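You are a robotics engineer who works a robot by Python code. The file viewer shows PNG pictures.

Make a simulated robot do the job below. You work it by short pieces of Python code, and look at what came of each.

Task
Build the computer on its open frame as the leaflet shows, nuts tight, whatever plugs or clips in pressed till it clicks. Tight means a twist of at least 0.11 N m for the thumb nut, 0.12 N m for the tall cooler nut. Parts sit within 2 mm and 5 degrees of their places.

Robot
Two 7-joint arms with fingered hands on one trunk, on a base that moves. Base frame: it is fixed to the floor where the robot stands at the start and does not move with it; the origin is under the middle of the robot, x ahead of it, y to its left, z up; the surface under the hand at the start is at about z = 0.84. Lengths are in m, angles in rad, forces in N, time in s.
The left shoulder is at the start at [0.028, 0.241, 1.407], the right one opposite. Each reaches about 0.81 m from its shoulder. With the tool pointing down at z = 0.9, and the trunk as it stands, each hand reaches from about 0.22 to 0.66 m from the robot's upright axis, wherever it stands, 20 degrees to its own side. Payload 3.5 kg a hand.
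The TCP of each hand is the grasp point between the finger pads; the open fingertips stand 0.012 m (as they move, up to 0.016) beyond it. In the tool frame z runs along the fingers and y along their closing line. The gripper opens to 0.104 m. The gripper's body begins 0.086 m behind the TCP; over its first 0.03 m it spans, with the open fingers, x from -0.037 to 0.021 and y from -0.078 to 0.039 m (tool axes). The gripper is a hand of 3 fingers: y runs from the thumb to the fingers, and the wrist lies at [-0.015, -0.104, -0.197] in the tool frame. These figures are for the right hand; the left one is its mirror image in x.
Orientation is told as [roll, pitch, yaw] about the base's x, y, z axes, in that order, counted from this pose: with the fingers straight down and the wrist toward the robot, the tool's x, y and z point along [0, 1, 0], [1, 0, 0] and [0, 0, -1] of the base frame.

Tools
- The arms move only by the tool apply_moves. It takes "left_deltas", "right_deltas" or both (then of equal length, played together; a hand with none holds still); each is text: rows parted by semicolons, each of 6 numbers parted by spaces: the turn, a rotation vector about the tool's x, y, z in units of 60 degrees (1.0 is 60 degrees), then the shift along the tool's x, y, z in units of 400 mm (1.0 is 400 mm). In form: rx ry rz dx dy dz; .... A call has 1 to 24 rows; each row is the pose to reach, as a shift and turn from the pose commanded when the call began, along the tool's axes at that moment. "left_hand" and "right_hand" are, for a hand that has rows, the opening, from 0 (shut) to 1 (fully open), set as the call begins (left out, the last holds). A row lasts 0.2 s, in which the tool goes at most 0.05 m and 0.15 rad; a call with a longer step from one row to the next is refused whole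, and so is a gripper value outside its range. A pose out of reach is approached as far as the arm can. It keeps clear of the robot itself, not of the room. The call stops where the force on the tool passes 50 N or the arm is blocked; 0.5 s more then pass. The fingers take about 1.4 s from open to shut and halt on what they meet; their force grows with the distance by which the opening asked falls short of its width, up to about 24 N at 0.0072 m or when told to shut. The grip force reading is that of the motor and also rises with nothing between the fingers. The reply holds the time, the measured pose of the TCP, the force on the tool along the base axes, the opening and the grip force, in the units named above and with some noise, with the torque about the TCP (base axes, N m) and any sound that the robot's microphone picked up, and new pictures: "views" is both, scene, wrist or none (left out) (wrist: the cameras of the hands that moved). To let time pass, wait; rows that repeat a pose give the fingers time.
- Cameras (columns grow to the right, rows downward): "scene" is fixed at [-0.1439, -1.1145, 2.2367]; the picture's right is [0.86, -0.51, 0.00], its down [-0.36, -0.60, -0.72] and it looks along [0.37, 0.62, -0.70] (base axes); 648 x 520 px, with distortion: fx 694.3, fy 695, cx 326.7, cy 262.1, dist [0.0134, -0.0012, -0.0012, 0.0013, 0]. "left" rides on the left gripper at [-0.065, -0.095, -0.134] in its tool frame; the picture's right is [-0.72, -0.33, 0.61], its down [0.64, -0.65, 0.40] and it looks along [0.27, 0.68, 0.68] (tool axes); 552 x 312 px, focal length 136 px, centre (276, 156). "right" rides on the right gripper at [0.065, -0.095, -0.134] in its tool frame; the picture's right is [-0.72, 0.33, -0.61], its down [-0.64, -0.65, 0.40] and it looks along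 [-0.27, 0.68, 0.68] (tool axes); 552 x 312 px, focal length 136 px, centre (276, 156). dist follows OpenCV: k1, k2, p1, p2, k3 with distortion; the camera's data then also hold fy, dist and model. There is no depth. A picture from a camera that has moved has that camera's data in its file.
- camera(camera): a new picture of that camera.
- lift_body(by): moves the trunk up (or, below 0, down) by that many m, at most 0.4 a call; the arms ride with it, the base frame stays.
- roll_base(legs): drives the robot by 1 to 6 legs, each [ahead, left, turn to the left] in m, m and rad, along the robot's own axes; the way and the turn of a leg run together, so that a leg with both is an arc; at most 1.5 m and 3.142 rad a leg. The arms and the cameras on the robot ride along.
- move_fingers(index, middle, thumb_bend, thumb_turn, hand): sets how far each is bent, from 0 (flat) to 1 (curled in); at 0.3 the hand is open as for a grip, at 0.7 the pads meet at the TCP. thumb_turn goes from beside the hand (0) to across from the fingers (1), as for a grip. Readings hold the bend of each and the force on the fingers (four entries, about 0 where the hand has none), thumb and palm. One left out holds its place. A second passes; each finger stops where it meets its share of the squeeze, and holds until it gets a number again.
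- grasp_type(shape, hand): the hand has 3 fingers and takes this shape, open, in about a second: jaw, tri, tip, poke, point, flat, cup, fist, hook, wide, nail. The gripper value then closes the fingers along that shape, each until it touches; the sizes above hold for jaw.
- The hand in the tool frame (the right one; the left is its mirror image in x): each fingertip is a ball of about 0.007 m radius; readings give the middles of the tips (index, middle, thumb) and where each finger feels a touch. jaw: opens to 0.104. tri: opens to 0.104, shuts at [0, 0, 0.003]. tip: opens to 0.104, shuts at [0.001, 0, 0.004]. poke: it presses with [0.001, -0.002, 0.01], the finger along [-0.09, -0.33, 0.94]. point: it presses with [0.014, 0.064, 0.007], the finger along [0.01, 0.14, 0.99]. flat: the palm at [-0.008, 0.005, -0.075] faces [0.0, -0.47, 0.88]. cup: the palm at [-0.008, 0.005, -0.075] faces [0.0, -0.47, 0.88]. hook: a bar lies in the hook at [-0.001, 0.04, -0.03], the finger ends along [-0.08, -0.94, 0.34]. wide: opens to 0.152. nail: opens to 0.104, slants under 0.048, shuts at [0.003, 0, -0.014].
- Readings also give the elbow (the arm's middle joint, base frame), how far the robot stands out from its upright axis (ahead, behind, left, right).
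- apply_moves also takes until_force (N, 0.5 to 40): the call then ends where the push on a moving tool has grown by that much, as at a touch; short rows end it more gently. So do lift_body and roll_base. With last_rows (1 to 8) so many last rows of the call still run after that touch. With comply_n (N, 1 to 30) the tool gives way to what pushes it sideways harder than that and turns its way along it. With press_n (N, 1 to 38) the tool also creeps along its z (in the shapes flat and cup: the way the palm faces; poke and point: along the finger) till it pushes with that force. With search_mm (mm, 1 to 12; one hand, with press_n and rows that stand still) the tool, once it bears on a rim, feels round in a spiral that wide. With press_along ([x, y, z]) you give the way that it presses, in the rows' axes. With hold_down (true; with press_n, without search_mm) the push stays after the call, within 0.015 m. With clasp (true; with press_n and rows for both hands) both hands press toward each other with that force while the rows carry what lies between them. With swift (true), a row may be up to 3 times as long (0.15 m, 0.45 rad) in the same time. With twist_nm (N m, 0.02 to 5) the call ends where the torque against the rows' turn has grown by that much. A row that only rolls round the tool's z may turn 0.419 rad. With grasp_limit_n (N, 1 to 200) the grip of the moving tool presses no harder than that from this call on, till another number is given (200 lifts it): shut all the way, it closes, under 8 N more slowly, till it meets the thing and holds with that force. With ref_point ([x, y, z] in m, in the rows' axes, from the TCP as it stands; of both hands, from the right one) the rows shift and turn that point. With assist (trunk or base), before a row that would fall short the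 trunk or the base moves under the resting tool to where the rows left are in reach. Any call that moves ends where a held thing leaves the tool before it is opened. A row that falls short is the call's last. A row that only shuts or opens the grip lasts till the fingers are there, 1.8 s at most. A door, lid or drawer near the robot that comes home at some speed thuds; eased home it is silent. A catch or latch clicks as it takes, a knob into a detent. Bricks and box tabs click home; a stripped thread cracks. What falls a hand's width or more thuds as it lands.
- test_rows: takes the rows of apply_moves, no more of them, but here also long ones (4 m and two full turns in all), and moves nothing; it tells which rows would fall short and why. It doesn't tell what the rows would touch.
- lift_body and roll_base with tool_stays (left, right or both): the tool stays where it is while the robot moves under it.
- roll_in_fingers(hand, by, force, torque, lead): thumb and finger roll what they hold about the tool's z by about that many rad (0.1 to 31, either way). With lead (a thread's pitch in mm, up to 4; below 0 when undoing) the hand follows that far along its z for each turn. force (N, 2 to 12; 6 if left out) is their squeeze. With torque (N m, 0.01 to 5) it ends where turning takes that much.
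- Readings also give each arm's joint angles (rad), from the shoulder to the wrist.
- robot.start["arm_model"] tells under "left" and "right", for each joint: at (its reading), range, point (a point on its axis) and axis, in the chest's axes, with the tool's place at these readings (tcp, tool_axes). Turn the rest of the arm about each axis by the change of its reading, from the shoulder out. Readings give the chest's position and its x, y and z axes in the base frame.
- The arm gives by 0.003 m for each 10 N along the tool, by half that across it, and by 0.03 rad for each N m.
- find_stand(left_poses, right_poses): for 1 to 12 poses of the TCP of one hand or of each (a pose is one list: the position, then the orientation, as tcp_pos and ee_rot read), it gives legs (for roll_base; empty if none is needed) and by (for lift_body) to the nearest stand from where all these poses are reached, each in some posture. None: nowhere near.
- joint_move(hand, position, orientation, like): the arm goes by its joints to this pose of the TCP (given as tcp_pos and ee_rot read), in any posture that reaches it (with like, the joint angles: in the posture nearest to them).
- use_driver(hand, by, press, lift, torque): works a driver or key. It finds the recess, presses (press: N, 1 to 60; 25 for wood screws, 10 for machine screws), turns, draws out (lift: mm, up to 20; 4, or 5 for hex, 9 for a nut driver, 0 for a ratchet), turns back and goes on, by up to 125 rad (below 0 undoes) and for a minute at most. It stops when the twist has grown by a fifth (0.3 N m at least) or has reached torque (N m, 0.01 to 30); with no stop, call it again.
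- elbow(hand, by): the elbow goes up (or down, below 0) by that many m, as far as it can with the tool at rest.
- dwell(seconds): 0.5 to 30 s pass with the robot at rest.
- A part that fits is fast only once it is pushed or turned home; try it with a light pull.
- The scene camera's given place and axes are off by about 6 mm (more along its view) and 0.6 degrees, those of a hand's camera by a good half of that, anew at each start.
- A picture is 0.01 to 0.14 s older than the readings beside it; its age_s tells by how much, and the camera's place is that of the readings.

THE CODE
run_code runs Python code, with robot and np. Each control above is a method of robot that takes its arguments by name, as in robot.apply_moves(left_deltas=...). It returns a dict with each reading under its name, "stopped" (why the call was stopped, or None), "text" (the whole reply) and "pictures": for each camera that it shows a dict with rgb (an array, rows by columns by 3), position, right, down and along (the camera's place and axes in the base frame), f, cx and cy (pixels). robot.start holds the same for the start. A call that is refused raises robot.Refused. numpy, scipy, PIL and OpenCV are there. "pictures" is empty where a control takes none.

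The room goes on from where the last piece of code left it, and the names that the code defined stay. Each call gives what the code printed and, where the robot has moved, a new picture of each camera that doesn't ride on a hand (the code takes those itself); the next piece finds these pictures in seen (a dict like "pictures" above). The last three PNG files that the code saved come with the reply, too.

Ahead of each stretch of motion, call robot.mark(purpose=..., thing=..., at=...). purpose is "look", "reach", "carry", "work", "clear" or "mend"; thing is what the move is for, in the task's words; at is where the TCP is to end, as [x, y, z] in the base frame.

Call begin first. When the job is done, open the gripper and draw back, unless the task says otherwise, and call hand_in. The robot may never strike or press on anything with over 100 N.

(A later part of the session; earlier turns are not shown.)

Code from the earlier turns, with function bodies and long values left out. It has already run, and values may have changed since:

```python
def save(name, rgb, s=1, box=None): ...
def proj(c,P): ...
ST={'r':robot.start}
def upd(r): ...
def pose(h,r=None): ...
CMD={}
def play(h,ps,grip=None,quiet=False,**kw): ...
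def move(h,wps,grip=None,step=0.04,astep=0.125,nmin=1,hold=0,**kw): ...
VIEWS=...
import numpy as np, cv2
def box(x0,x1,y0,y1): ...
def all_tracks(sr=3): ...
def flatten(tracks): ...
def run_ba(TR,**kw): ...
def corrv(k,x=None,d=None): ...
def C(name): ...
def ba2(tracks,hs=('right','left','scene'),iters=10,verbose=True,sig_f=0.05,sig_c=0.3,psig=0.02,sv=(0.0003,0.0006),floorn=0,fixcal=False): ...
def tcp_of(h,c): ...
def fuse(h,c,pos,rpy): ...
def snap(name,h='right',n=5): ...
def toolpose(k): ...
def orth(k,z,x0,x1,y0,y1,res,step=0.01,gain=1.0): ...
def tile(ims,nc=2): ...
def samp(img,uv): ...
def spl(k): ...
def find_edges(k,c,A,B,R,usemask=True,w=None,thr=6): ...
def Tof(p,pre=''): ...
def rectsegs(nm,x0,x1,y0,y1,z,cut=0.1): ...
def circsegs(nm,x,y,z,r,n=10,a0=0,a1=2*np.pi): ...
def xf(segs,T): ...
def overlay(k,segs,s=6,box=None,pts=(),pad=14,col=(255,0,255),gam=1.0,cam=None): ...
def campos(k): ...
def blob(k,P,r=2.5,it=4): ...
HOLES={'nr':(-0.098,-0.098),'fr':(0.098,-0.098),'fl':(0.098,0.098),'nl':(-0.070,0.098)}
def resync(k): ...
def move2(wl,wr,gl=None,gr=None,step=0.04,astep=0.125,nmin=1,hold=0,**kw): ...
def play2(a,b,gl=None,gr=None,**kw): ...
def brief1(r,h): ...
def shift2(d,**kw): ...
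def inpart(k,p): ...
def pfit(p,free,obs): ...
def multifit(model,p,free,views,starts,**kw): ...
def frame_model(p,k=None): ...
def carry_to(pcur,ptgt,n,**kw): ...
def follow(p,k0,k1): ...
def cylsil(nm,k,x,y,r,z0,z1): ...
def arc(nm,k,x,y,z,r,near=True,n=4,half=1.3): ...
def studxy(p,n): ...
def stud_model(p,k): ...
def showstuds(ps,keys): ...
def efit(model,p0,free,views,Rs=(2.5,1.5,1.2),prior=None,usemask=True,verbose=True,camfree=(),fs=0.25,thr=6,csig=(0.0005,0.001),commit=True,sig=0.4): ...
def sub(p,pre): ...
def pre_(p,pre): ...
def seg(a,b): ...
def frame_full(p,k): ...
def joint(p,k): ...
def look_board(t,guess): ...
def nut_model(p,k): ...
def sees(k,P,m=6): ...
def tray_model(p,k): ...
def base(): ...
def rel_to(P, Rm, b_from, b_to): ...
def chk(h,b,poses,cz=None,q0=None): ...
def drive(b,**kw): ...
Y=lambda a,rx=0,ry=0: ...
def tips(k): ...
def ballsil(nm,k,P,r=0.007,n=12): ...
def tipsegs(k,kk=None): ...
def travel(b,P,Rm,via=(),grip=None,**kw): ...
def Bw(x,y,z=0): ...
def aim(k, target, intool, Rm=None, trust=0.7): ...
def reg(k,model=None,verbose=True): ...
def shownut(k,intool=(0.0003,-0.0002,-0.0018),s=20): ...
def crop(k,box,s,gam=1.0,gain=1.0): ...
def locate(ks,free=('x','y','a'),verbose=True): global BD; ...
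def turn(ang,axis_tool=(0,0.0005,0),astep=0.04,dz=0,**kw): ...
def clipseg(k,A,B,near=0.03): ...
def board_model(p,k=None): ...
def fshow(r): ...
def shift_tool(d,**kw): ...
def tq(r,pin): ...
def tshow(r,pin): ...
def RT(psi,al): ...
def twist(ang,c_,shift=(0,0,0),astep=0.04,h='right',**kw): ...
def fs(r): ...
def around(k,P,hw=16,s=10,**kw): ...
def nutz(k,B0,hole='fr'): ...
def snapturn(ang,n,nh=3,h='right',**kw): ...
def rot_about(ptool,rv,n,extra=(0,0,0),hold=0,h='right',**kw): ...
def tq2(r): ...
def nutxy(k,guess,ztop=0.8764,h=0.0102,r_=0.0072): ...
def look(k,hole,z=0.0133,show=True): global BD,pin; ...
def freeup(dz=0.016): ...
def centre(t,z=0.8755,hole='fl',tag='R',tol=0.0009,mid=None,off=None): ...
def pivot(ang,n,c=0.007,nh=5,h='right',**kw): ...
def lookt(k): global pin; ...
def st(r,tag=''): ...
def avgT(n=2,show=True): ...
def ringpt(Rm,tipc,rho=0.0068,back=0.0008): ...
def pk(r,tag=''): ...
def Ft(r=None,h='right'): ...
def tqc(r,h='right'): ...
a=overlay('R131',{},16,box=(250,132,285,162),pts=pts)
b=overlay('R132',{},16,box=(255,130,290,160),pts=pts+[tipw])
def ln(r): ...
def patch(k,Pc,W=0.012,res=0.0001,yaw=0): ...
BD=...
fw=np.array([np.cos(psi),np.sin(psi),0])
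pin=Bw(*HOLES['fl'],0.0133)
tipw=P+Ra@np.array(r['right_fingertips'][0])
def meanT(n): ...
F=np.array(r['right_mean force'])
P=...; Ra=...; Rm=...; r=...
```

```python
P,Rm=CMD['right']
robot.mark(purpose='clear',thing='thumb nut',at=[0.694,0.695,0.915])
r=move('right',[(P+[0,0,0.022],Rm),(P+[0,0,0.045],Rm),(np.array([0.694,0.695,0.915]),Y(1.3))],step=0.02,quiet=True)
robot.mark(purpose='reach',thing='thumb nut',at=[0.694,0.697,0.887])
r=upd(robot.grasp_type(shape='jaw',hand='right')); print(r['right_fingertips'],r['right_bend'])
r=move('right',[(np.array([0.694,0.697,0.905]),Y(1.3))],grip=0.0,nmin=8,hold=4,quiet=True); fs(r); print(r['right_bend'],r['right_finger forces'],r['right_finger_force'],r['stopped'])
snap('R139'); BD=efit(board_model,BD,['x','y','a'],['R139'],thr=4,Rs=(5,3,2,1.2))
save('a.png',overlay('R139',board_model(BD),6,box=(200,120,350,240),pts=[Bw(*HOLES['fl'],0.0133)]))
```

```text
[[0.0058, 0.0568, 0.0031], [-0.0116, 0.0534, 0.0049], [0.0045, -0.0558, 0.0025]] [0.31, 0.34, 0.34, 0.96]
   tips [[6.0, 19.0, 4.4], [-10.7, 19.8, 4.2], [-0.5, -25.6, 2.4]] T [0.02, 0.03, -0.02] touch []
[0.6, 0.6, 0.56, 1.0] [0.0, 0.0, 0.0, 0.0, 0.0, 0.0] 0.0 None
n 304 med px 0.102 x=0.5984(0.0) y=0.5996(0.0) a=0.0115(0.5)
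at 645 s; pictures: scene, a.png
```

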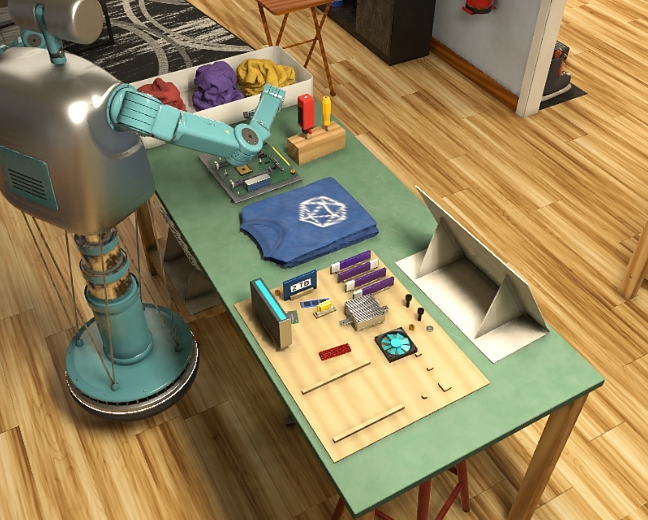

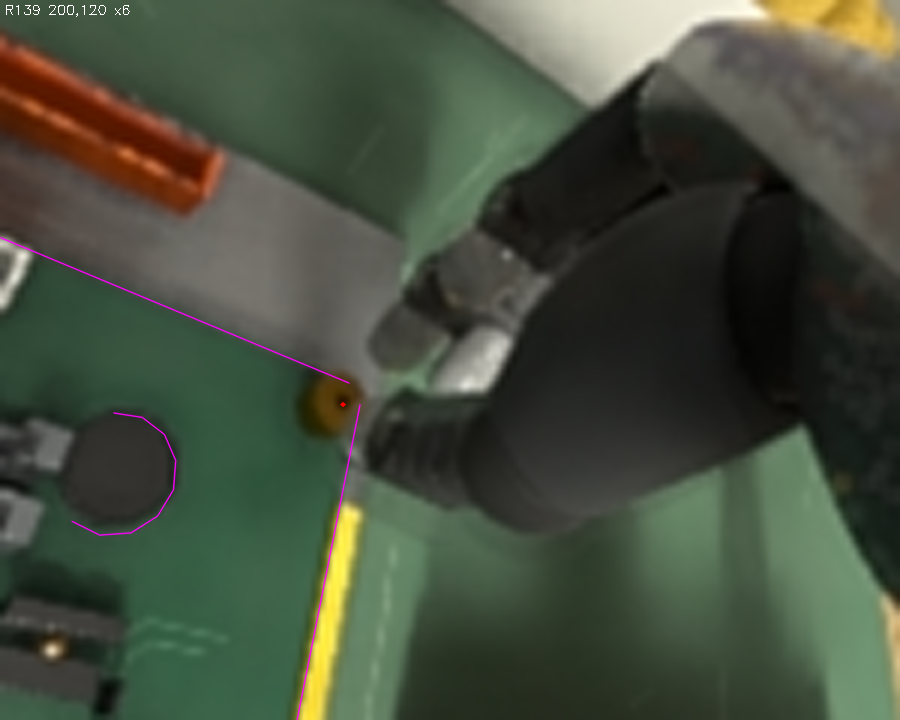

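```python
pin=Bw(*HOLES['fl'],0.0133); Rm=Y(1.3); cen=np.array([-0.0025,0.0016,0.0])
Pq=aim('R139',pin+[0,0,0.016],cen,Rm)
r=move('right',[(Pq,Rm)],nmin=4,hold=4,quiet=True); fs(r); print(r['time'],r['right_bend'],r['right_finger forces'],r['right_finger_force'],r['right_gripper_width'],r['stopped'])
```

```text
tips [[6.0, 3.3, 3.6], [-9.0, 0.5, 3.0], [-1.7, -0.7, 0.3]] T [-0.04, -0.01, -0.02] touch []
647.2 [0.71, 0.72, 0.73, 1.0] [0.1, 0.0, 0.1, 0.0, 0.1, 0.0] 23.8 0.0002 None
at 647 s; pictures: scene
```

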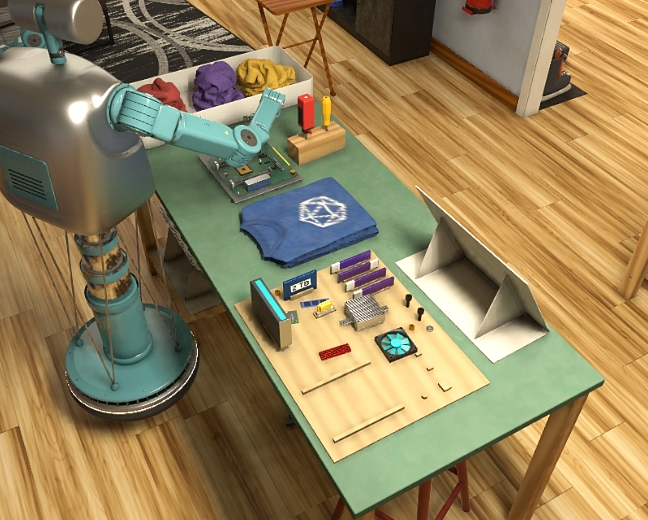

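```python
r=upd(robot.grasp_type(shape='nail',hand='right')); print(r['time'],r['right_fingertips'],r['right_bend'])
P,Rm=CMD['right']
r=move('right',[(P+[0,0,-0.002],Rm)],grip=0.24,nmin=6,hold=3,quiet=True); fs(r); print(r['time'],r['right_bend'],r['right_gripper_width'],r['stopped'])
t=look('R140','fl')
```

```text
648.1 [[0.0006, 0.0573, 0.0029], [-0.0096, -0.0069, -0.0433], [-0.0007, -0.0548, 0.0029]] [0.32, 0.91, 0.32, 0.98]
   tips [[1.2, 19.1, -14.1], [-9.1, -4.3, -46.5], [2.4, -20.5, -15.4]] T [-0.01, -0.02, 0.01] touch []
651.8 [0.71, 0.93, 0.5, 1.0] 0.025 None
R140 board [0.5985 0.5997 0.0126] by board [-1.2  1.7 14.2] by hole [-0.7  1.7 14.2] (59) TCP [0.6936 0.6976 0.8907] err [ 2.1 -0.4  1.7]
at 652 s; pictures: scene, a.png
```

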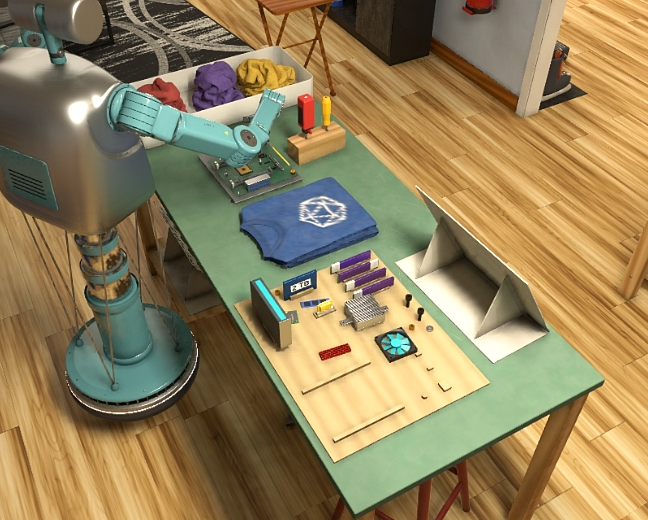

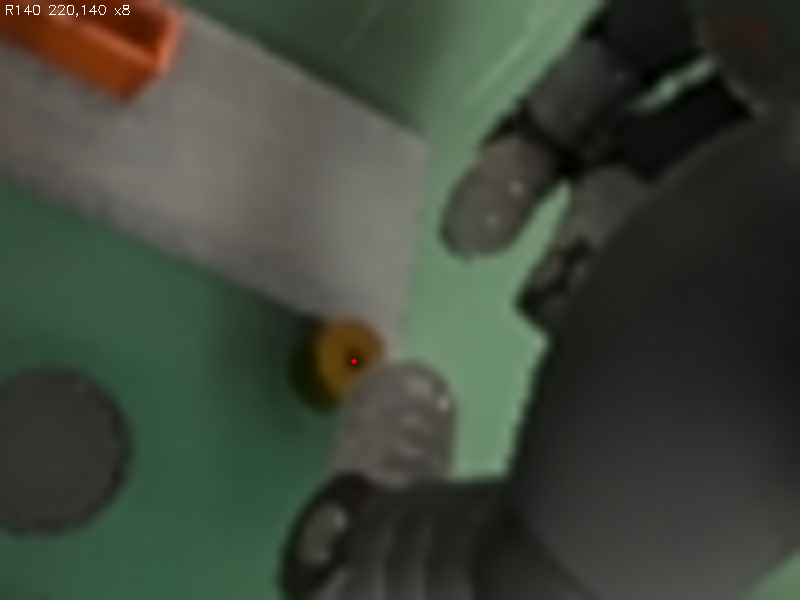

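```python
Rm=Y(1.3)
Pq=aim('R140',pin,np.array([0.002,-0.0005,-0.0195]),Rm); print(Pq)
r=move('right',[(Pq+[0,0,0.015],Rm),(Pq,Rm)],step=0.008,quiet=True,until_force=5); fs(r); print(r['stopped'],r['right_finger forces'])
t=look('R141','fl')
```

```text
[0.6954 0.6993 0.8557]
   tips [[1.2, 19.1, -14.1], [-9.1, -4.3, -46.5], [2.4, -20.5, -15.4]] T [0.0, -0.04, 0.0] touch []
None [0.1, 0.0, 0.1, 0.1, 0.0, 0.0]
R141 board [0.598  0.5992 0.013 ] by board [  2.1  -0.2 -20.4] by hole [  3.   -0.1 -20.4] (27) TCP [0.6969 0.698  0.856 ] err [ 1.5 -1.2  0.3]
at 654 s; pictures: scene, a.png
```

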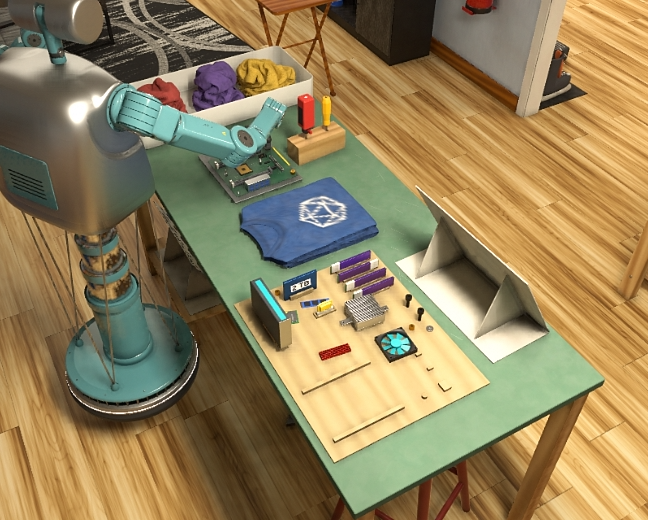

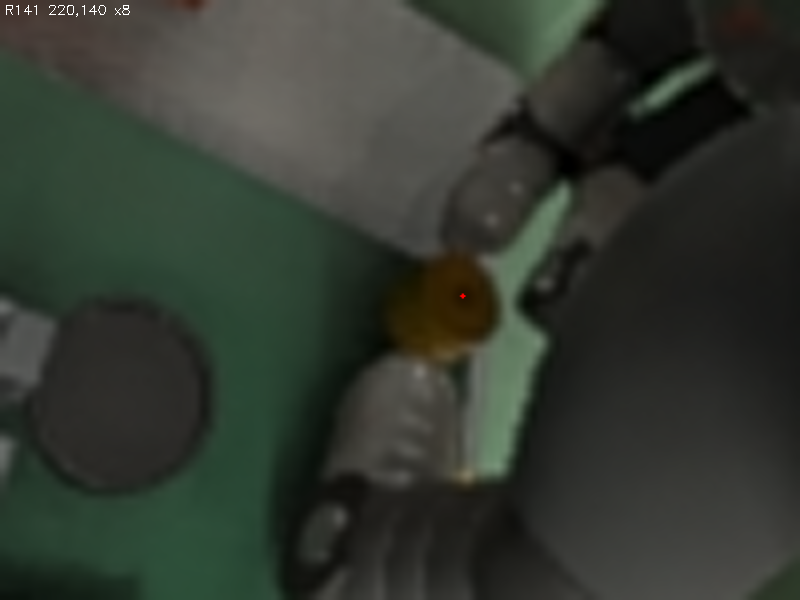

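```python
pin=Bw(*HOLES['fl'],0.0133)
robot.mark(purpose='work',thing='thumb nut',at=CMD['right'][0].round(3).tolist())
P,Rm=CMD['right']
r=play('right',[(P,Rm)]*8,grip=0.0,quiet=True,grasp_limit_n=200); st(r); fs(r); print(r['right_finger forces'],r['right_bend'])
```

```text
t 656.2 yaw 1.299 F [0.7 0.2 0.1] Tz 0.05 N 20.3 20.0 gf 23.8 tipx 4.3 3.2 touch [2.9, 6.6, -13.9] [3.4, -7.7, -16.6] nut [  1.9  -0.8 -20.5] 
   tips [[4.3, 10.0, -14.0], [-9.2, -3.0, -57.9], [3.2, -13.6, -16.1]] T [0.03, -0.06, 0.05] touch [[2.9, 6.6, -13.9], None, [3.4, -7.7, -16.6]]
[20.3, 0.1, 0.0, 0.0, 20.0, 0.0] [0.75, 1.0, 0.5, 1.0]
at 656 s; pictures: scene
```

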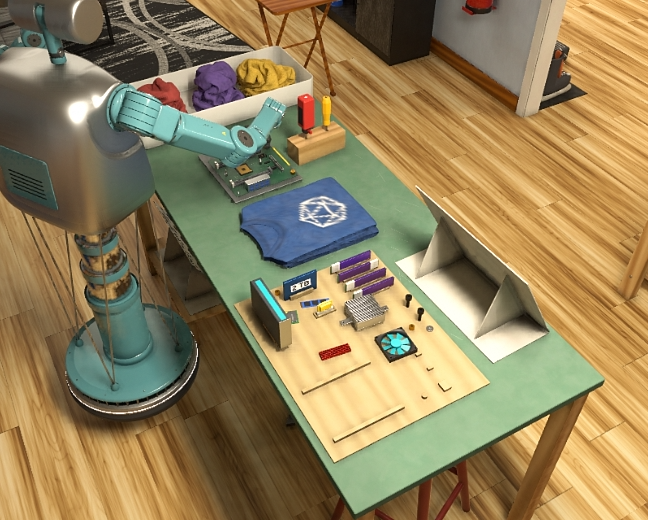

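```python
def step_tw(da,dx=0.0,dz=0.0,n=2,cen=(0.003,-0.0005,0),hold=2,**kw):
    P,Rm=CMD['right']; r=rot_about(cen,[0,0,-da],n,extra=Rm@np.array([dx,0,dz]),hold=hold,**kw); F=st(r); return r,F
for i in range(2):
    r,F=step_tw(0.08,dx=0.0002)
    print('      tq about nut %.3f'%tq(r,pin))
    if abs(F[0])>3.5: break
```

```text
t 657.1 yaw 1.217 F [3.5 0.3 0.1] Tz -0.03 N 18.8 17.3 gf 23.3 tipx 3.8 3.7 touch [2.2, 5.5, -13.7] [1.9, -7.5, -15.7] nut [ -1.5  -1.9 -20.6] 
      tq about nut -0.024
 t 658.0 yaw 1.145 F [ 4.3  0.  -0.2] Tz 0.01 N 18.5 17.4 gf 23.5 tipx 4.5 4.5 touch [3.4, 6.6, -13.8] [1.7, -7.7, -16.3] nut [ -1.9  -1.4 -20.6] 
      tq about nut 0.016
at 658 s; pictures: scene
```

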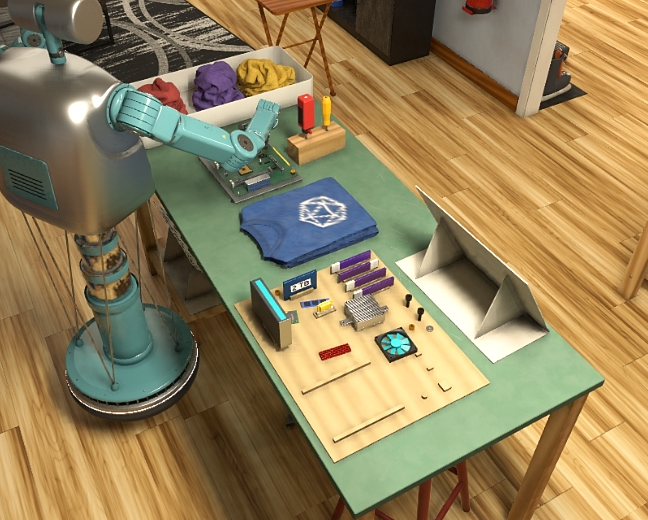

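```python
pin0=pin.copy(); t=look('R142','fl'); print(pin0,pin)
a=overlay('R141',{},14,box=(255,160,300,200),gam=0.6); b=overlay('R142',{},14,box=(255,160,300,200),gam=0.6)
save('a.png',tile([a,b]))
```

```text
R142 board [0.5969 0.6002 0.0143] by board [  0.4  -0.6 -20.1] by hole [  1.   -1.1 -20.1] (47) TCP [0.6942 0.7    0.8564] err [-0.7  1.   0.6]
[0.6947 0.6985 0.8764] [0.6928 0.6994 0.8764]
Traceback (most recent call last):
  File "code205", line 2, in <module>
    a=overlay('R141',{},14,box=(255,160,300,200),gam=0.6); b=overlay('R142',{},14,box=(255,160,300,200),gam=0.6)
  File "code38", line 4, in overlay
    c=cam or C(k); al_=[np.array(sg[:2]) for sg in segs.values()]+([np.array(pts)] if len(pts) else []); uv=proj(c,np.concatenate(al_))
                                                                                                                   ~~~~~~~~~~~~~~^^^^^
ValueError: need at least one array to concatenate
at 658 s; pictures: a.png
```

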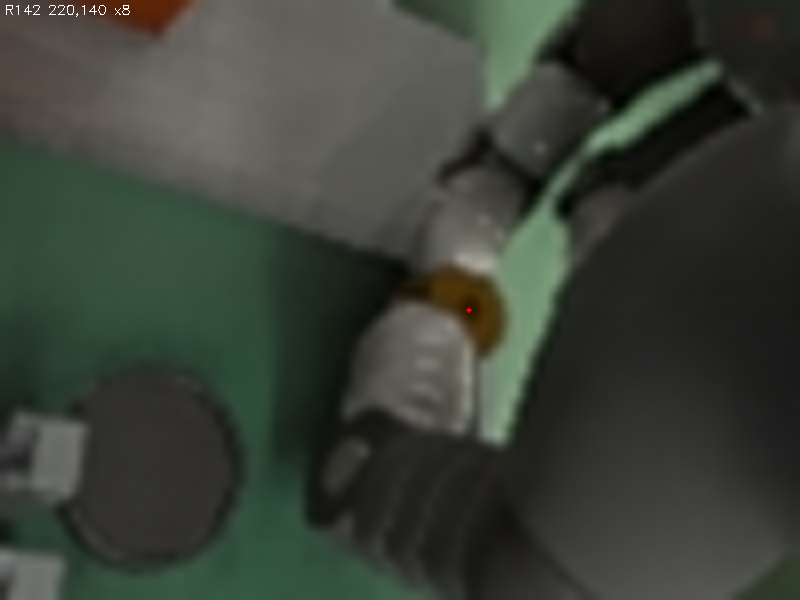

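```python
P,Rm=CMD['right']
robot.mark(purpose='reach',thing='thumb nut',at=[0.693,0.70,0.875])
r=play('right',[(P,Rm)]*2,grip=0.26,quiet=True)
r=move('right',[(np.r_[P[:2],0.875],Rm),(np.r_[P[:2],0.893],Y(1.4))],step=0.015,quiet=True)
r=upd(robot.grasp_type(shape='tip',hand='right'))
snap('R143'); BD=efit(board_model,BD,['x','y','a'],['R143'],thr=4,Rs=(5,3,2,1.2)); pin=Bw(*HOLES['fl'],0.0133)
Pq=aim('R143',pin,np.array([0.0005,0,0.0012]),Y(1.38),trust=0.3); print(Pq)
r=move('right',[(Pq+[0,0,0.016],Y(1.4))],grip=0.24,nmin=6,quiet=True); print(r['right_gripper_width'])
r=move('right',[(Pq,Y(1.38)),(Pq,Y(1.25))],step=0.008,astep=0.035,quiet=True); fs(r)
t=look('R144','fl')
```

```text
n 300 med px 0.148 x=0.5976(0.0) y=0.6001(0.0) a=0.0150(0.6)
[0.6942 0.6995 0.8769]
0.027
   tips [[-0.4, 20.1, 4.5], [-8.8, -3.3, -47.8], [0.4, -19.8, 3.1]] T [-0.04, 0.01, -0.04] touch []
R144 board [0.5979 0.5995 0.0141] by board [1.1 0.2 3.1] by hole [0.8 0.5 3.1] (53) TCP [0.6955 0.6983 0.8796] err [ 1.3 -1.2  2.6]
at 670 s; pictures: scene, a.png
```

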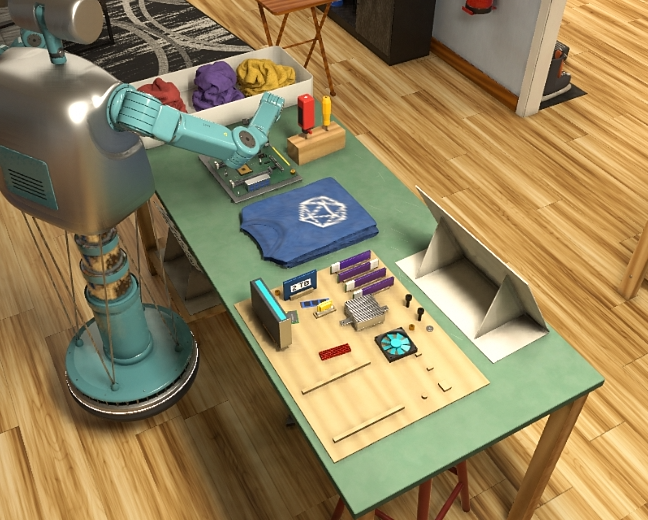

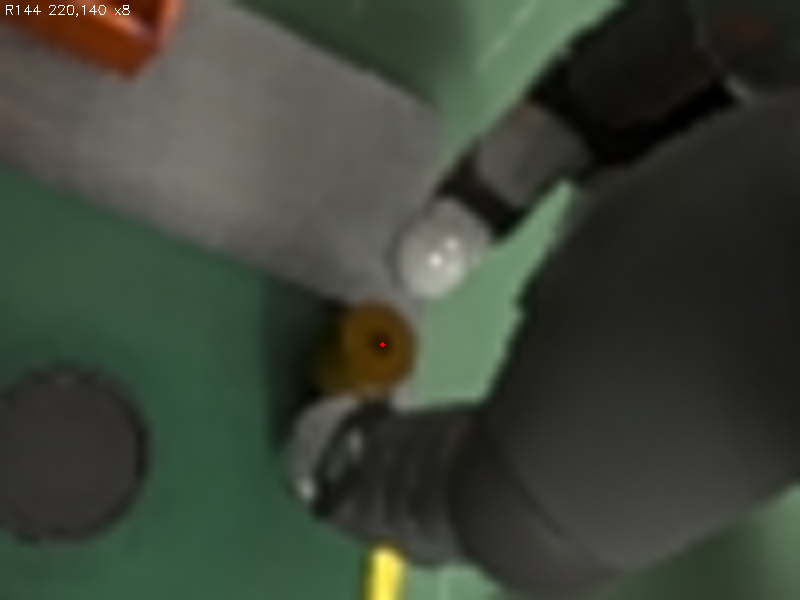

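```python
P,Rm=CMD['right']; Pq=P+Rm@np.array([0.0004,0.0003,0.004])
r=move('right',[(Pq,Y(1.18)),(Pq,Y(1.11))],step=0.008,astep=0.035,quiet=True)
t=look('R145','fl',show=False)
if abs(t[0]-0.0004)<0.0008 and abs(t[1])<0.0015 and -0.0025<t[2]<0.001:
    robot.mark(purpose='work',thing='thumb nut',at=Pq.round(3).tolist())
    P,Rm=CMD['right']; r=play('right',[(P,Rm)]*10,grip=0.0,quiet=True,grasp_limit_n=200); st(r); fs(r)
```

```text
R145 board [0.5984 0.6003 0.0112] by board [ 0.1 -1.5 -1.3] by hole [ 0.5 -1.4 -1.3] (55) TCP [0.696  0.7007 0.8751] err [2.1 0.8 2.2]
 t 674.6 yaw 1.116 F [2.4 0.  0.1] Tz 0.03 N 21.3 20.8 gf 24.6 tipx 2.0 1.7 touch [-2.3, 5.4, 2.9] [-1.4, -9.4, 2.3] nut [-2.3 -1.5 -1.8] 
   tips [[2.0, 7.8, 3.2], [-8.1, -1.1, -59.9], [1.7, -13.2, 2.8]] T [0.03, 0.02, 0.03] touch [[-2.3, 5.4, 2.9], None, [-1.4, -9.4, 2.3]]
at 675 s; pictures: scene
```

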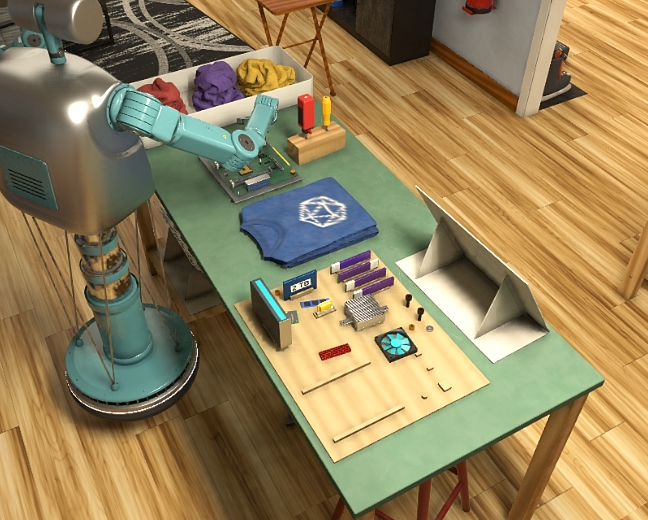

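```python
for i in range(2):
    r=upd(robot.dwell(seconds=0.7)); st(r); fs(r)
pin0=pin.copy(); t=look('R146','fl',show=False); print(pin0,pin)
P,Ra=toolpose('R146'); tp=[P+Ra@np.array(x) for x in np.array(r['right_fingertips'])[[0,2]]]+[P+Ra@np.array(r['right_touch'][i]) for i in (0,2)]
P5,Ra5=toolpose('R145'); tp5=[P5+Ra5@np.array(x) for x in np.array(VIEWS['R145'][1]['reading']['right_fingertips'])[[0,2]]]
a=overlay('R145',{},14,box=(250,160,290,205),gam=0.6,pts=tp5); b=overlay('R146',{},14,box=(250,160,290,205),gam=0.6,pts=tp)
save('a.png',tile([a,b]))
```

```text
t 675.3 yaw 1.116 F [4.3 0.3 0.2] Tz 0.01 N 21.3 20.7 gf 23.6 tipx 2.0 1.7 touch [-1.6, 4.8, 2.5] [-1.2, -9.1, 2.0] nut [-2.3 -1.5 -1.8] 
   tips [[2.0, 7.8, 3.2], [-8.1, -1.1, -59.9], [1.7, -13.2, 2.8]] T [0.02, 0.0, 0.01] touch [[-1.6, 4.8, 2.5], None, [-1.2, -9.1, 2.0]]
 t 676.0 yaw 1.116 F [4.7 0.3 0. ] Tz 0.05 N 21.3 20.6 gf 24.2 tipx 2.0 1.7 touch [-0.8, 5.5, 2.7] [-0.5, -9.1, 1.8] nut [-2.3 -1.5 -1.8] 
   tips [[2.0, 7.8, 3.2], [-8.1, -1.1, -59.9], [1.7, -13.2, 2.8]] T [0.02, -0.02, 0.05] touch [[-0.8, 5.5, 2.7], None, [-0.5, -9.1, 1.8]]
R146 board [0.5982 0.5993 0.0089] by board [-3.2 -2.3 -1.4] by hole [ 0.9 -6.1 -1.4] (17) TCP [0.6934 0.7016 0.875 ] err [-0.5  1.7  2.1]
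[0.6949 0.6996 0.8764] [0.69   0.6965 0.8764]
at 676 s; pictures: scene, a.png
```

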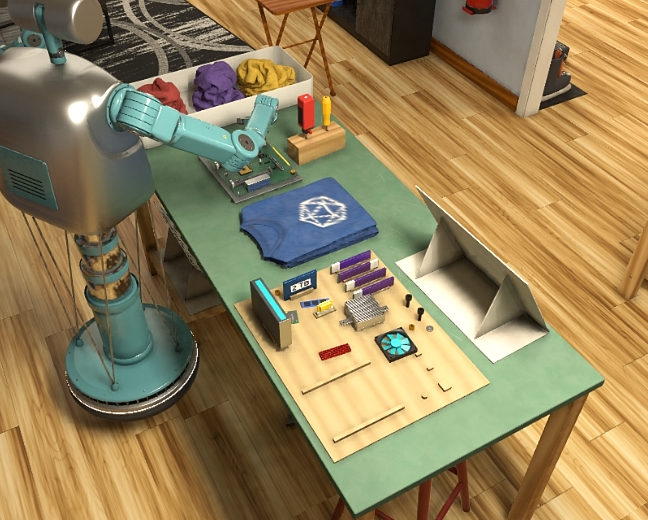

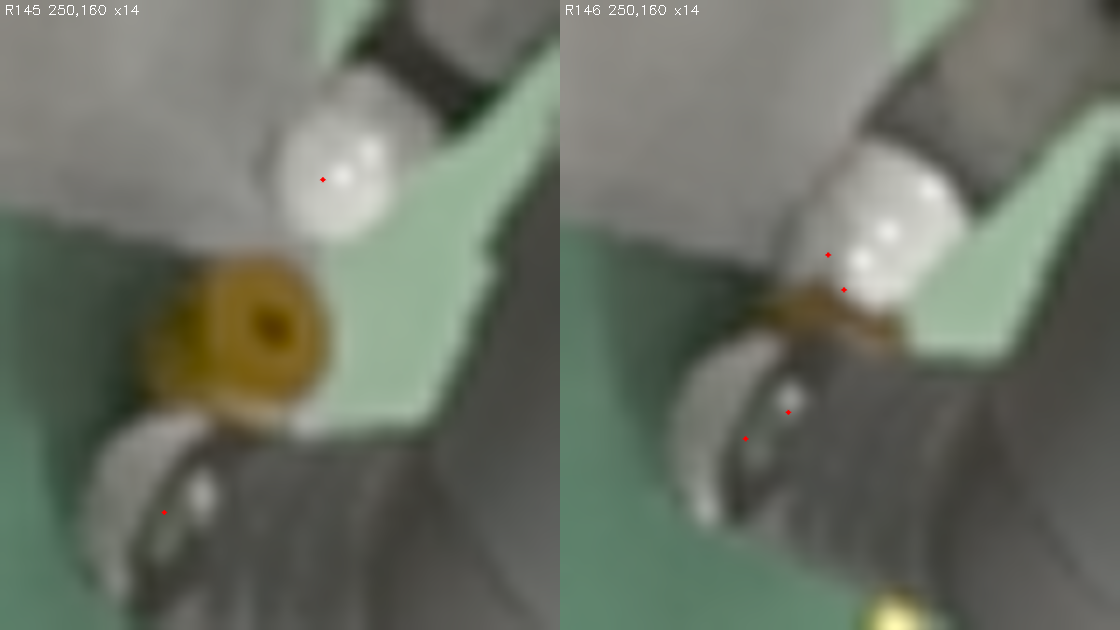

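```python
ims=[crop('R131',(305,275,345,312),14,gam=1.0),crop('R130',(305,275,345,312),14),crop('R133',(305,275,345,312),14),crop('R15',(105,242,145,279),14,gam=1.8),crop('R14',(105,242,145,279),14,gam=1.8)]
for k in ['R135','R137','R138','R132','R128','R129']:
    print(k,np.ravel(proj(C(k),Bw(*HOLES['fr'],0.0133))).round(0))
save('a.png',tile(ims,2))
```

```text
R135 [291. 406.]
R137 [322. 389.]
R138 [345. 368.]
R132 [349. 334.]
R128 [267. 314.]
R129 [274. 317.]
at 676 s; pictures: a.png
```

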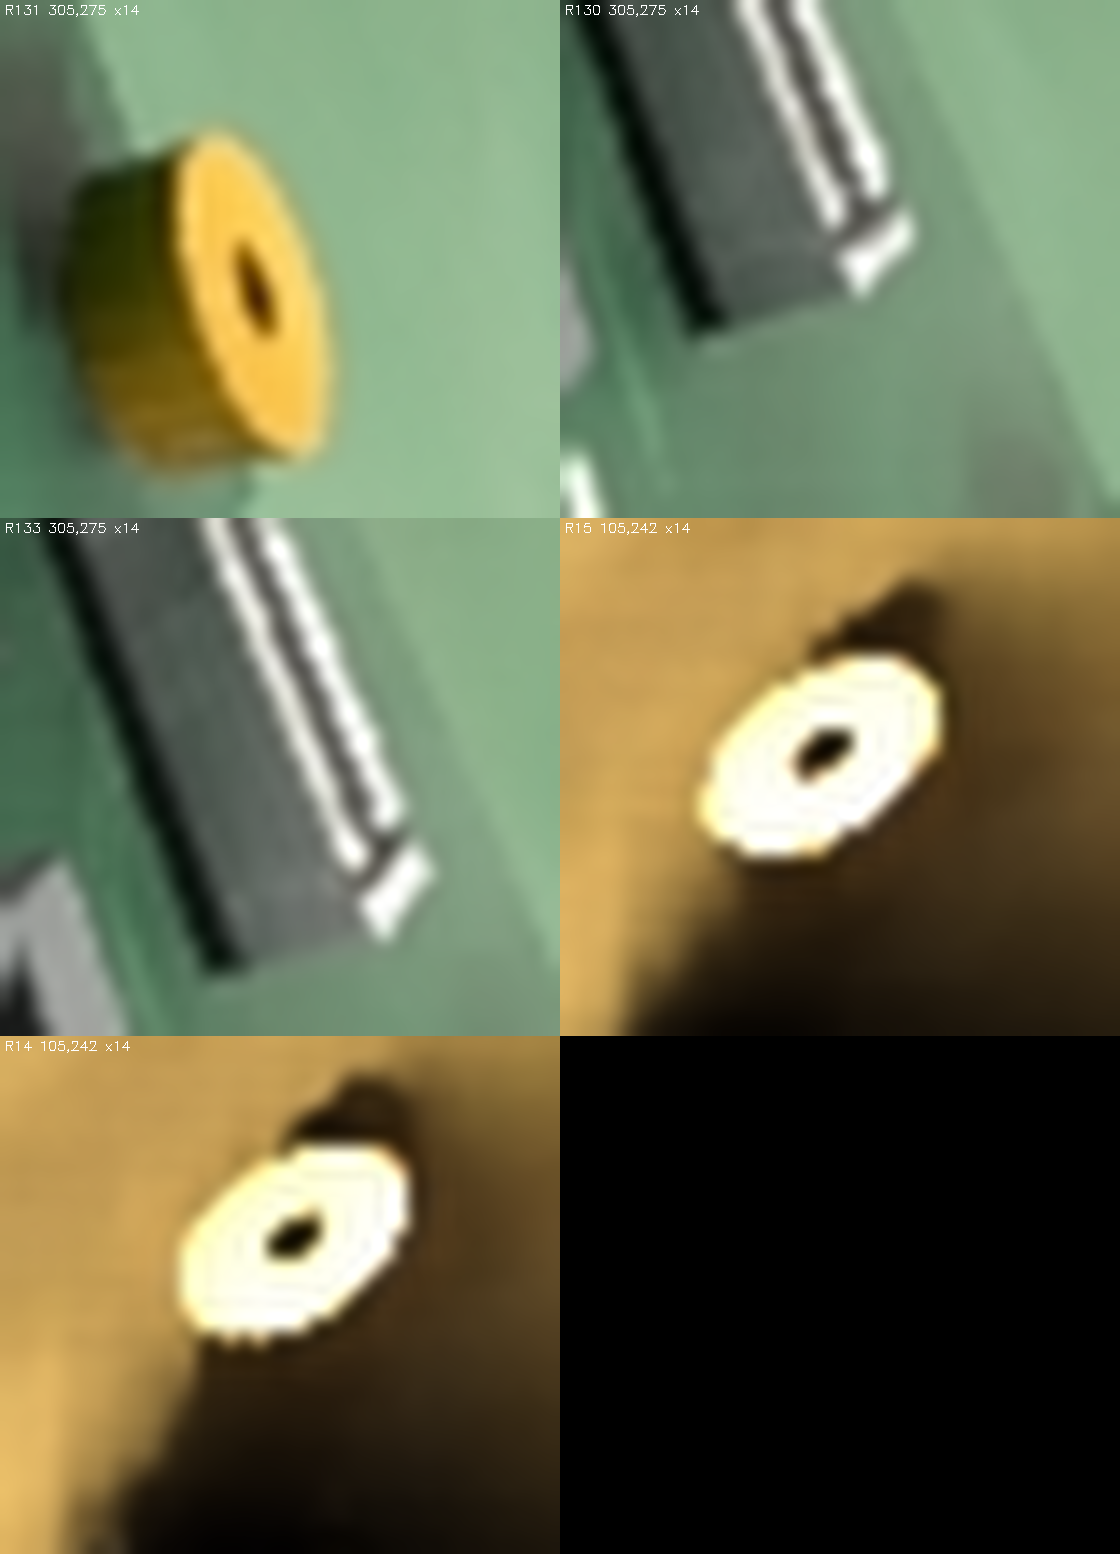

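```python
pin=np.array([0.6949,0.6993,0.8764]); LOG=[]
def rec(r):
    P,Rm=pose('right',r); F=Ft(r); tp=np.array(r['right_fingertips'])*1e3; tc=r.get('right_touch') or [None]*3; n=Rm.T@(pin-P)*1e3
    g=lambda t:np.array(t)*1e3 if t is not None else np.full(3,np.nan)
    ti,tt=g(tc[0]),g(tc[2]); N=r['right_finger forces']
    LOG.append(dict(yaw=r['right_ee_rot'][2],F=F,tp=tp,ti=ti,tt=tt,n=n,N=(N[0],N[4]),T=r['right_ft_torque'][2]))
    print('yaw %.3f gap %.1f N %.1f %.1f Fx %.1f Fy %.1f Fz %.1f T %.2f | tipx %.1f %.1f tipz %.1f %.1f| touch-tip i (%.1f %.1f %.1f) t (%.1f %.1f %.1f) tgap %.1f| nut %.1f %.1f %.1f %s'%(r['right_ee_rot'][2],tp[0,1]-tp[2,1],N[0],N[4],*F,r['right_ft_torque'][2],tp[0,0],tp[2,0],tp[0,2],tp[2,2],*(ti-tp[0]),*(tt-tp[2]),np.linalg.norm((ti-tt)[:2]),*n,(r['stopped'] or '')[:40])); return F,n,tp
rec(ST['r'])
robot.mark(purpose='look',thing='thumb nut',at=CMD['right'][0].round(3).tolist())
P,Rm=CMD['right']; r=play('right',[(P,Rm)]*4,grip=0.0,quiet=True,grasp_limit_n=8); rec(r)
for i in range(3):
    r=rot_about([0.0,-0.001,0],[0,0,-0.1],2,hold=1); rec(r)
```

```text
yaw 1.116 gap 21.0 N 21.3 20.6 Fx 4.7 Fy 0.3 Fz 0.0 T 0.05 | tipx 2.0 1.7 tipz 3.2 2.8| touch-tip i (-2.8 -2.3 -0.5) t (-2.2 4.1 -1.0) tgap 14.6| nut -2.4 -1.8 -1.7 
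yaw 1.115 gap 24.5 N 8.0 7.4 Fx 4.0 Fy 0.3 Fz -0.3 T 0.05 | tipx 1.4 -0.2 tipz 3.5 1.6| touch-tip i (-1.7 -5.3 0.5) t (-0.6 5.1 0.6) tgap 14.1| nut -1.9 -1.6 -1.4 
yaw 1.011 gap 24.7 N 7.8 5.9 Fx 3.1 Fy 0.9 Fz 0.8 T 0.02 | tipx 0.9 -0.4 tipz 2.9 2.3| touch-tip i (-1.7 -4.3 -0.1) t (-0.7 6.3 -0.2) tgap 14.1| nut -2.9 -0.8 -0.0 
yaw 0.911 gap 24.5 N 6.3 6.4 Fx 1.9 Fy 0.0 Fz -0.0 T 0.02 | tipx 0.9 -0.1 tipz 2.9 3.3| touch-tip i (0.5 -4.7 -0.7) t (-1.4 6.1 0.2) tgap 14.0| nut -1.7 -1.9 -0.4 
yaw 0.813 gap 24.5 N 6.4 6.6 Fx 2.5 Fy 0.7 Fz 0.4 T 0.04 | tipx 0.9 -0.1 tipz 2.9 3.3| touch-tip i (0.7 -4.9 0.1) t (0.1 6.3 0.0) tgap 13.4| nut -0.0 -1.3 -2.1
at 680 s; pictures: scene
```

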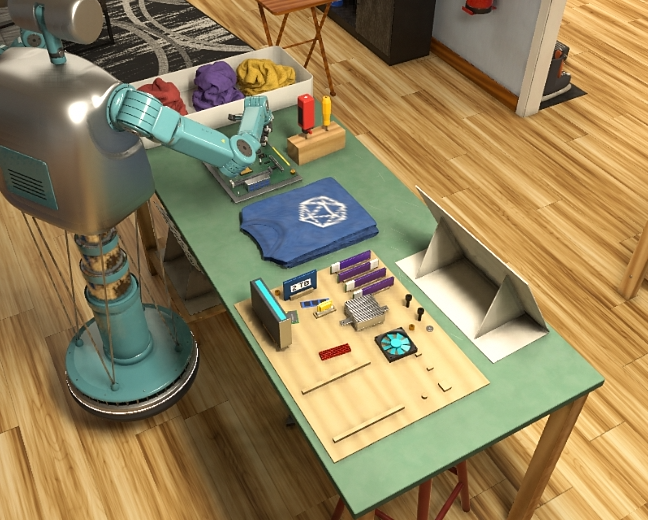

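```python
robot.mark(purpose='work',thing='thumb nut',at=CMD['right'][0].round(3).tolist())
def moreT(n):
    Ts=[ST['r']['right_ft_torque'][2]]
    for i in range(n): r=upd(robot.dwell(seconds=0.5)); Ts.append(r['right_ft_torque'][2])
    rec(r); print('     T',Ts,'mean %.3f'%np.mean(Ts)); return np.mean(Ts)
P,Rm=CMD['right']; r=play('right',[(P,Rm)]*4,grip=0.0,quiet=True,grasp_limit_n=14); rec(r)
r=rot_about([0.0,-0.001,0],[0,0,-0.08],3,hold=2); F,n,tp=rec(r)
if abs(F[0])<4:
    r=rot_about([0.0,-0.001,0],[0,0,-0.08],3,hold=2); F,n,tp=rec(r); moreT(3)
```

```text
yaw 0.813 gap 23.4 N 12.0 12.1 Fx 1.4 Fy -0.6 Fz -0.9 T 0.01 | tipx 2.3 0.5 tipz 4.0 2.2| touch-tip i (-0.5 -4.2 0.3) t (-0.2 4.3 -0.2) tgap 15.0| nut 0.2 -1.2 -2.1 
yaw 0.733 gap 23.4 N 12.3 12.5 Fx 1.0 Fy -0.5 Fz -1.3 T 0.04 | tipx 2.3 0.5 tipz 4.0 2.2| touch-tip i (-0.3 -3.9 0.3) t (-0.6 4.7 -0.4) tgap 14.9| nut -0.1 -1.1 -2.3 
yaw 0.651 gap 23.1 N 13.0 13.5 Fx 1.5 Fy -0.8 Fz -1.4 T 0.08 | tipx 2.3 -0.7 tipz 4.0 2.2| touch-tip i (-0.8 -4.1 0.0) t (1.1 5.1 0.2) tgap 13.9| nut 0.1 -1.1 -2.5 
yaw 0.651 gap 23.7 N 13.2 13.3 Fx 1.4 Fy -0.3 Fz -2.2 T 0.06 | tipx 2.3 0.1 tipz 4.0 1.6| touch-tip i (-0.7 -4.8 0.1) t (1.9 5.3 0.0) tgap 13.6| nut 0.6 -0.6 -1.2 
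     T [0.08, 0.09, 0.08, 0.06] mean 0.077
at 684 s; pictures: scene
```

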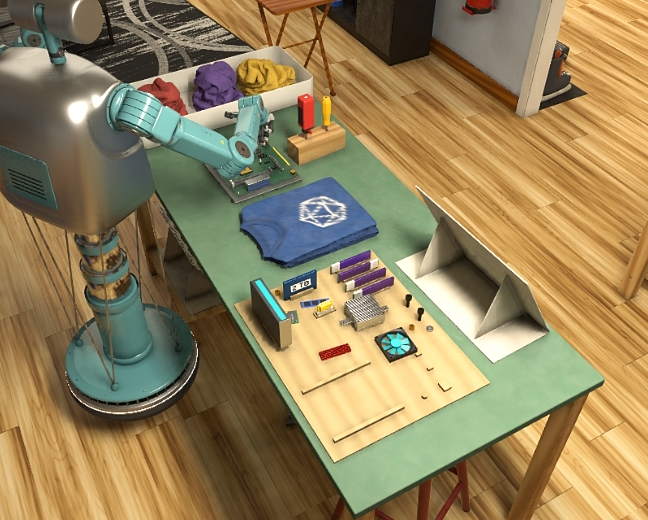

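```python
P,Rm=CMD['right']; r=play('right',[(P,Rm)]*3,grip=0.0,quiet=True,grasp_limit_n=19); F,n,tp=rec(r)
r=rot_about([0.0,-0.001,0],[0,0,-0.06],3,extra=CMD['right'][1]@np.array([0.0005,0,0]),hold=2); F,n,tp=rec(r)
if abs(F[0])<3.5:
    P,Rm=CMD['right']; r=play('right',[(P,Rm)]*4,grip=0.0,quiet=True,grasp_limit_n=200); F,n,tp=rec(r)
```

```text
yaw 0.651 gap 23.0 N 17.0 17.6 Fx 0.6 Fy 0.2 Fz -2.3 T 0.07 | tipx 3.7 1.0 tipz 4.0 2.1| touch-tip i (-1.6 -3.8 0.6) t (0.6 4.9 -0.6) tgap 14.3| nut 0.9 -0.5 -1.1 
yaw 0.592 gap 22.2 N 16.9 17.9 Fx -1.4 Fy -0.8 Fz -0.7 T 0.09 | tipx 3.7 -0.3 tipz 4.0 1.9| touch-tip i (-1.2 -4.0 0.5) t (0.9 4.9 0.5) tgap 13.4| nut 0.8 -0.4 -0.8 
yaw 0.593 gap 22.5 N 22.2 22.7 Fx -1.3 Fy -0.4 Fz -0.4 T 0.16 | tipx 1.4 0.0 tipz 3.6 2.7| touch-tip i (-1.9 -3.6 0.0) t (0.6 4.8 0.8) tgap 14.1| nut -0.1 -0.7 -0.8
at 687 s; pictures: scene
```

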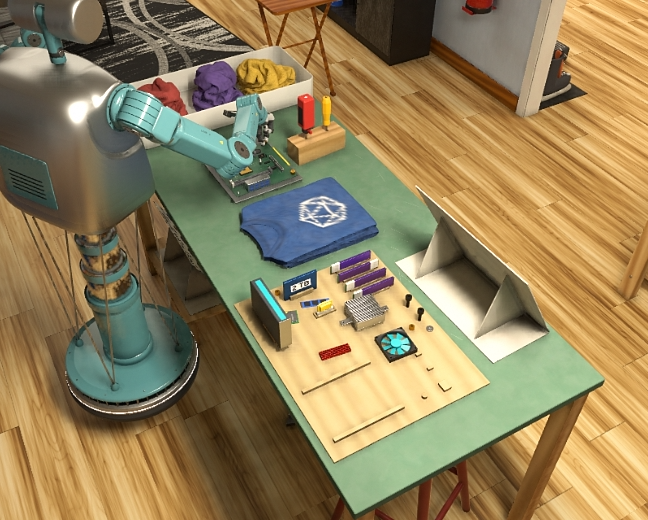

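```python
moreT(4)
```

```text
yaw 0.593 gap 22.5 N 22.4 22.7 Fx -0.5 Fy -0.2 Fz -0.1 T 0.17 | tipx 1.4 0.0 tipz 3.6 2.7| touch-tip i (-1.9 -4.0 0.2) t (0.8 5.1 0.4) tgap 13.5| nut -0.1 -0.7 -0.8 
     T [0.16, 0.17, 0.17, 0.16, 0.17] mean 0.166
at 689 s; pictures: scene
```

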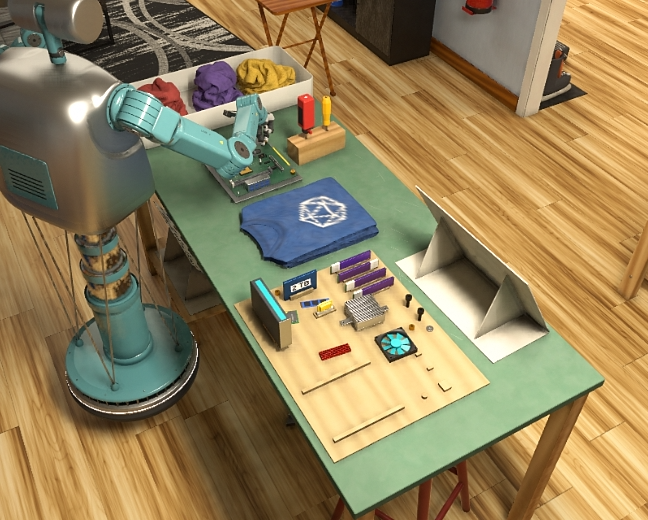

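```python
print([l for l in ST['r']['text'].split('\n') if 'sound' in l or 'heard' in l])
P,Rm=CMD['right']
robot.mark(purpose='clear',thing='thumb nut',at=[P[0],P[1],0.91])
r=play('right',[(P,Rm)]*2,grip=0.24,quiet=True); print(r['right_gripper_width'],r['right_finger forces'])
pf=Bw(*HOLES['fr'],0.0133)
robot.mark(purpose='reach',thing='thumb nut',at=pf.round(3).tolist())
r=move('right',[(P+[0,0,0.028],Rm),(np.array([0.696,0.60,0.915]),Y(1.0)),(pf+[-0.001,0.002,0.026],Y(1.27))],step=0.03,quiet=True); print(r['stopped'])
r=move('right',[(pf+[-0.001,0,0.011],Y(1.13))],step=0.008,astep=0.035,quiet=True)
t=look('R147','fr')
```

```text
[]
0.0263 [0.1, 0.0, 0.0, 0.1, 0.1, 0.0]
None
R147 board [0.5977 0.5997 0.0118] by board [ 0.7  1.1 12.9] by hole [ 0.5  1.6 12.9] (69) TCP [0.697  0.5016 0.8893] err [ 1.  -0.5  1.9]
at 694 s; pictures: scene, a.png
```

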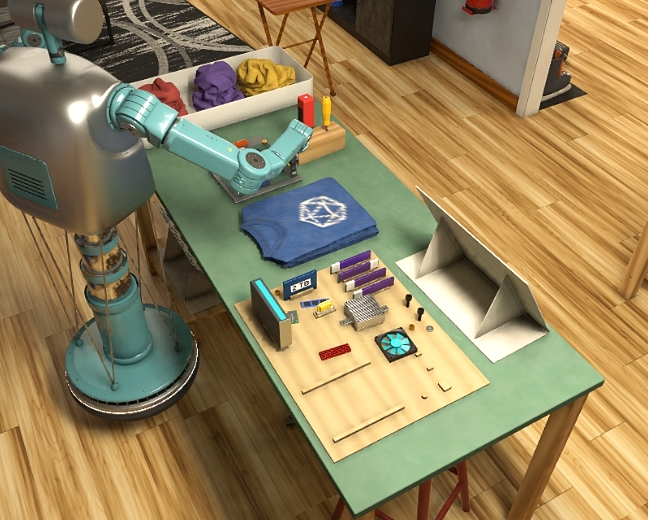

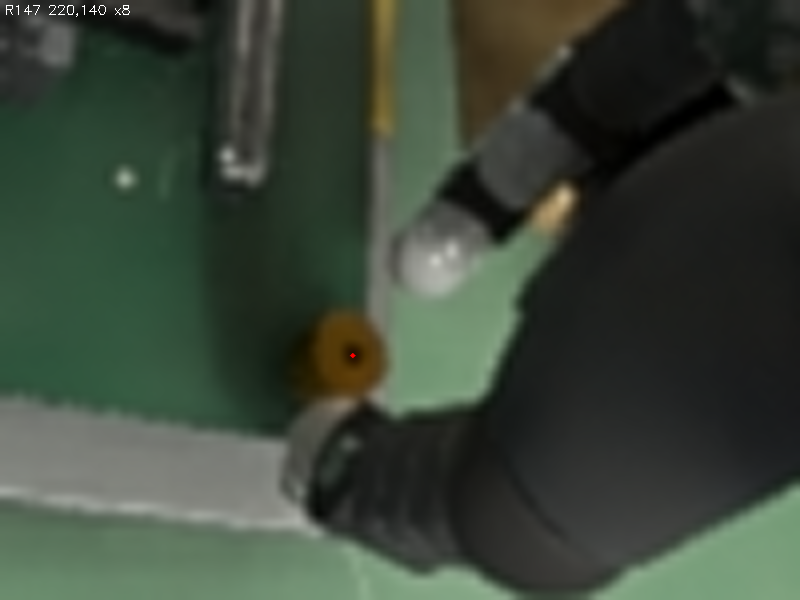

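```python
P,Rm=CMD['right']; Pq=P+Rm@np.array([t[0]-0.0008,t[1]+0.0003,t[2]+0.0012])
r=move('right',[(Pq,Y(1.02)),(Pq,Y(0.95))],step=0.008,astep=0.035,quiet=True)
t=look('R148','fr',show=False)
if abs(t[0]-0.0008)<0.001 and abs(t[1])<0.002 and -0.003<t[2]<0.0005:
    robot.mark(purpose='work',thing='thumb nut',at=Pq.round(3).tolist())
    P,Rm=CMD['right']; r=play('right',[(P,Rm)]*5,grip=0.0,quiet=True,grasp_limit_n=9); rec(r)
```

```text
R148 board [0.5982 0.5998 0.0135] by board [ 0.8 -0.8 -1.2] by hole [ 1.3 -0.7 -1.2] (74) TCP [0.6987 0.5033 0.8752] err [ 1.6 -0.5  1.9]
yaw 0.952 gap 22.9 N 8.4 7.4 Fx -1.2 Fy 0.7 Fz -0.2 T 0.00 | tipx 1.7 0.0 tipz 4.3 2.9| touch-tip i (0.7 -3.9 -0.5) t (1.9 5.0 0.4) tgap 14.0| nut 2.3 -1.2 -0.9
at 698 s; pictures: scene
```

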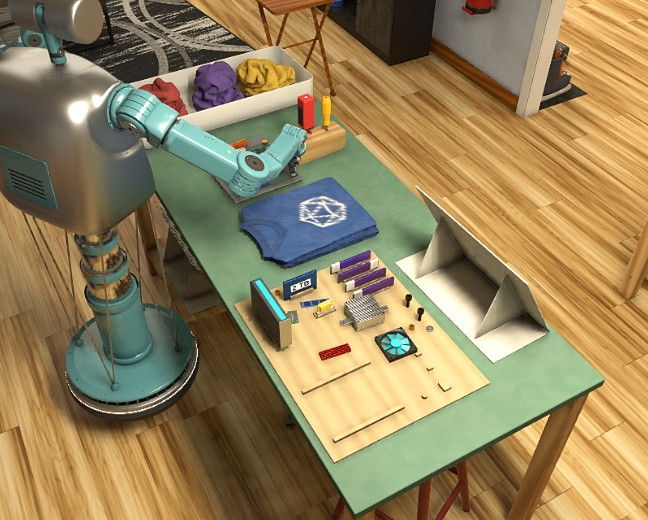

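```python
r=rot_about([0.001,-0.001,0],[0,0,-0.12],4,extra=CMD['right'][1]@np.array([0.0025,0,0]),hold=2); F,n,tp=rec(r)
```

```text
yaw 0.833 gap 24.2 N 8.2 8.1 Fx -3.9 Fy 0.5 Fz -0.2 T -0.02 | tipx 1.7 -0.8 tipz 4.3 3.0| touch-tip i (0.0 -2.6 -0.2) t (0.5 6.5 -0.3) tgap 15.2| nut 1.9 -1.4 -2.3
at 699 s; pictures: scene
```

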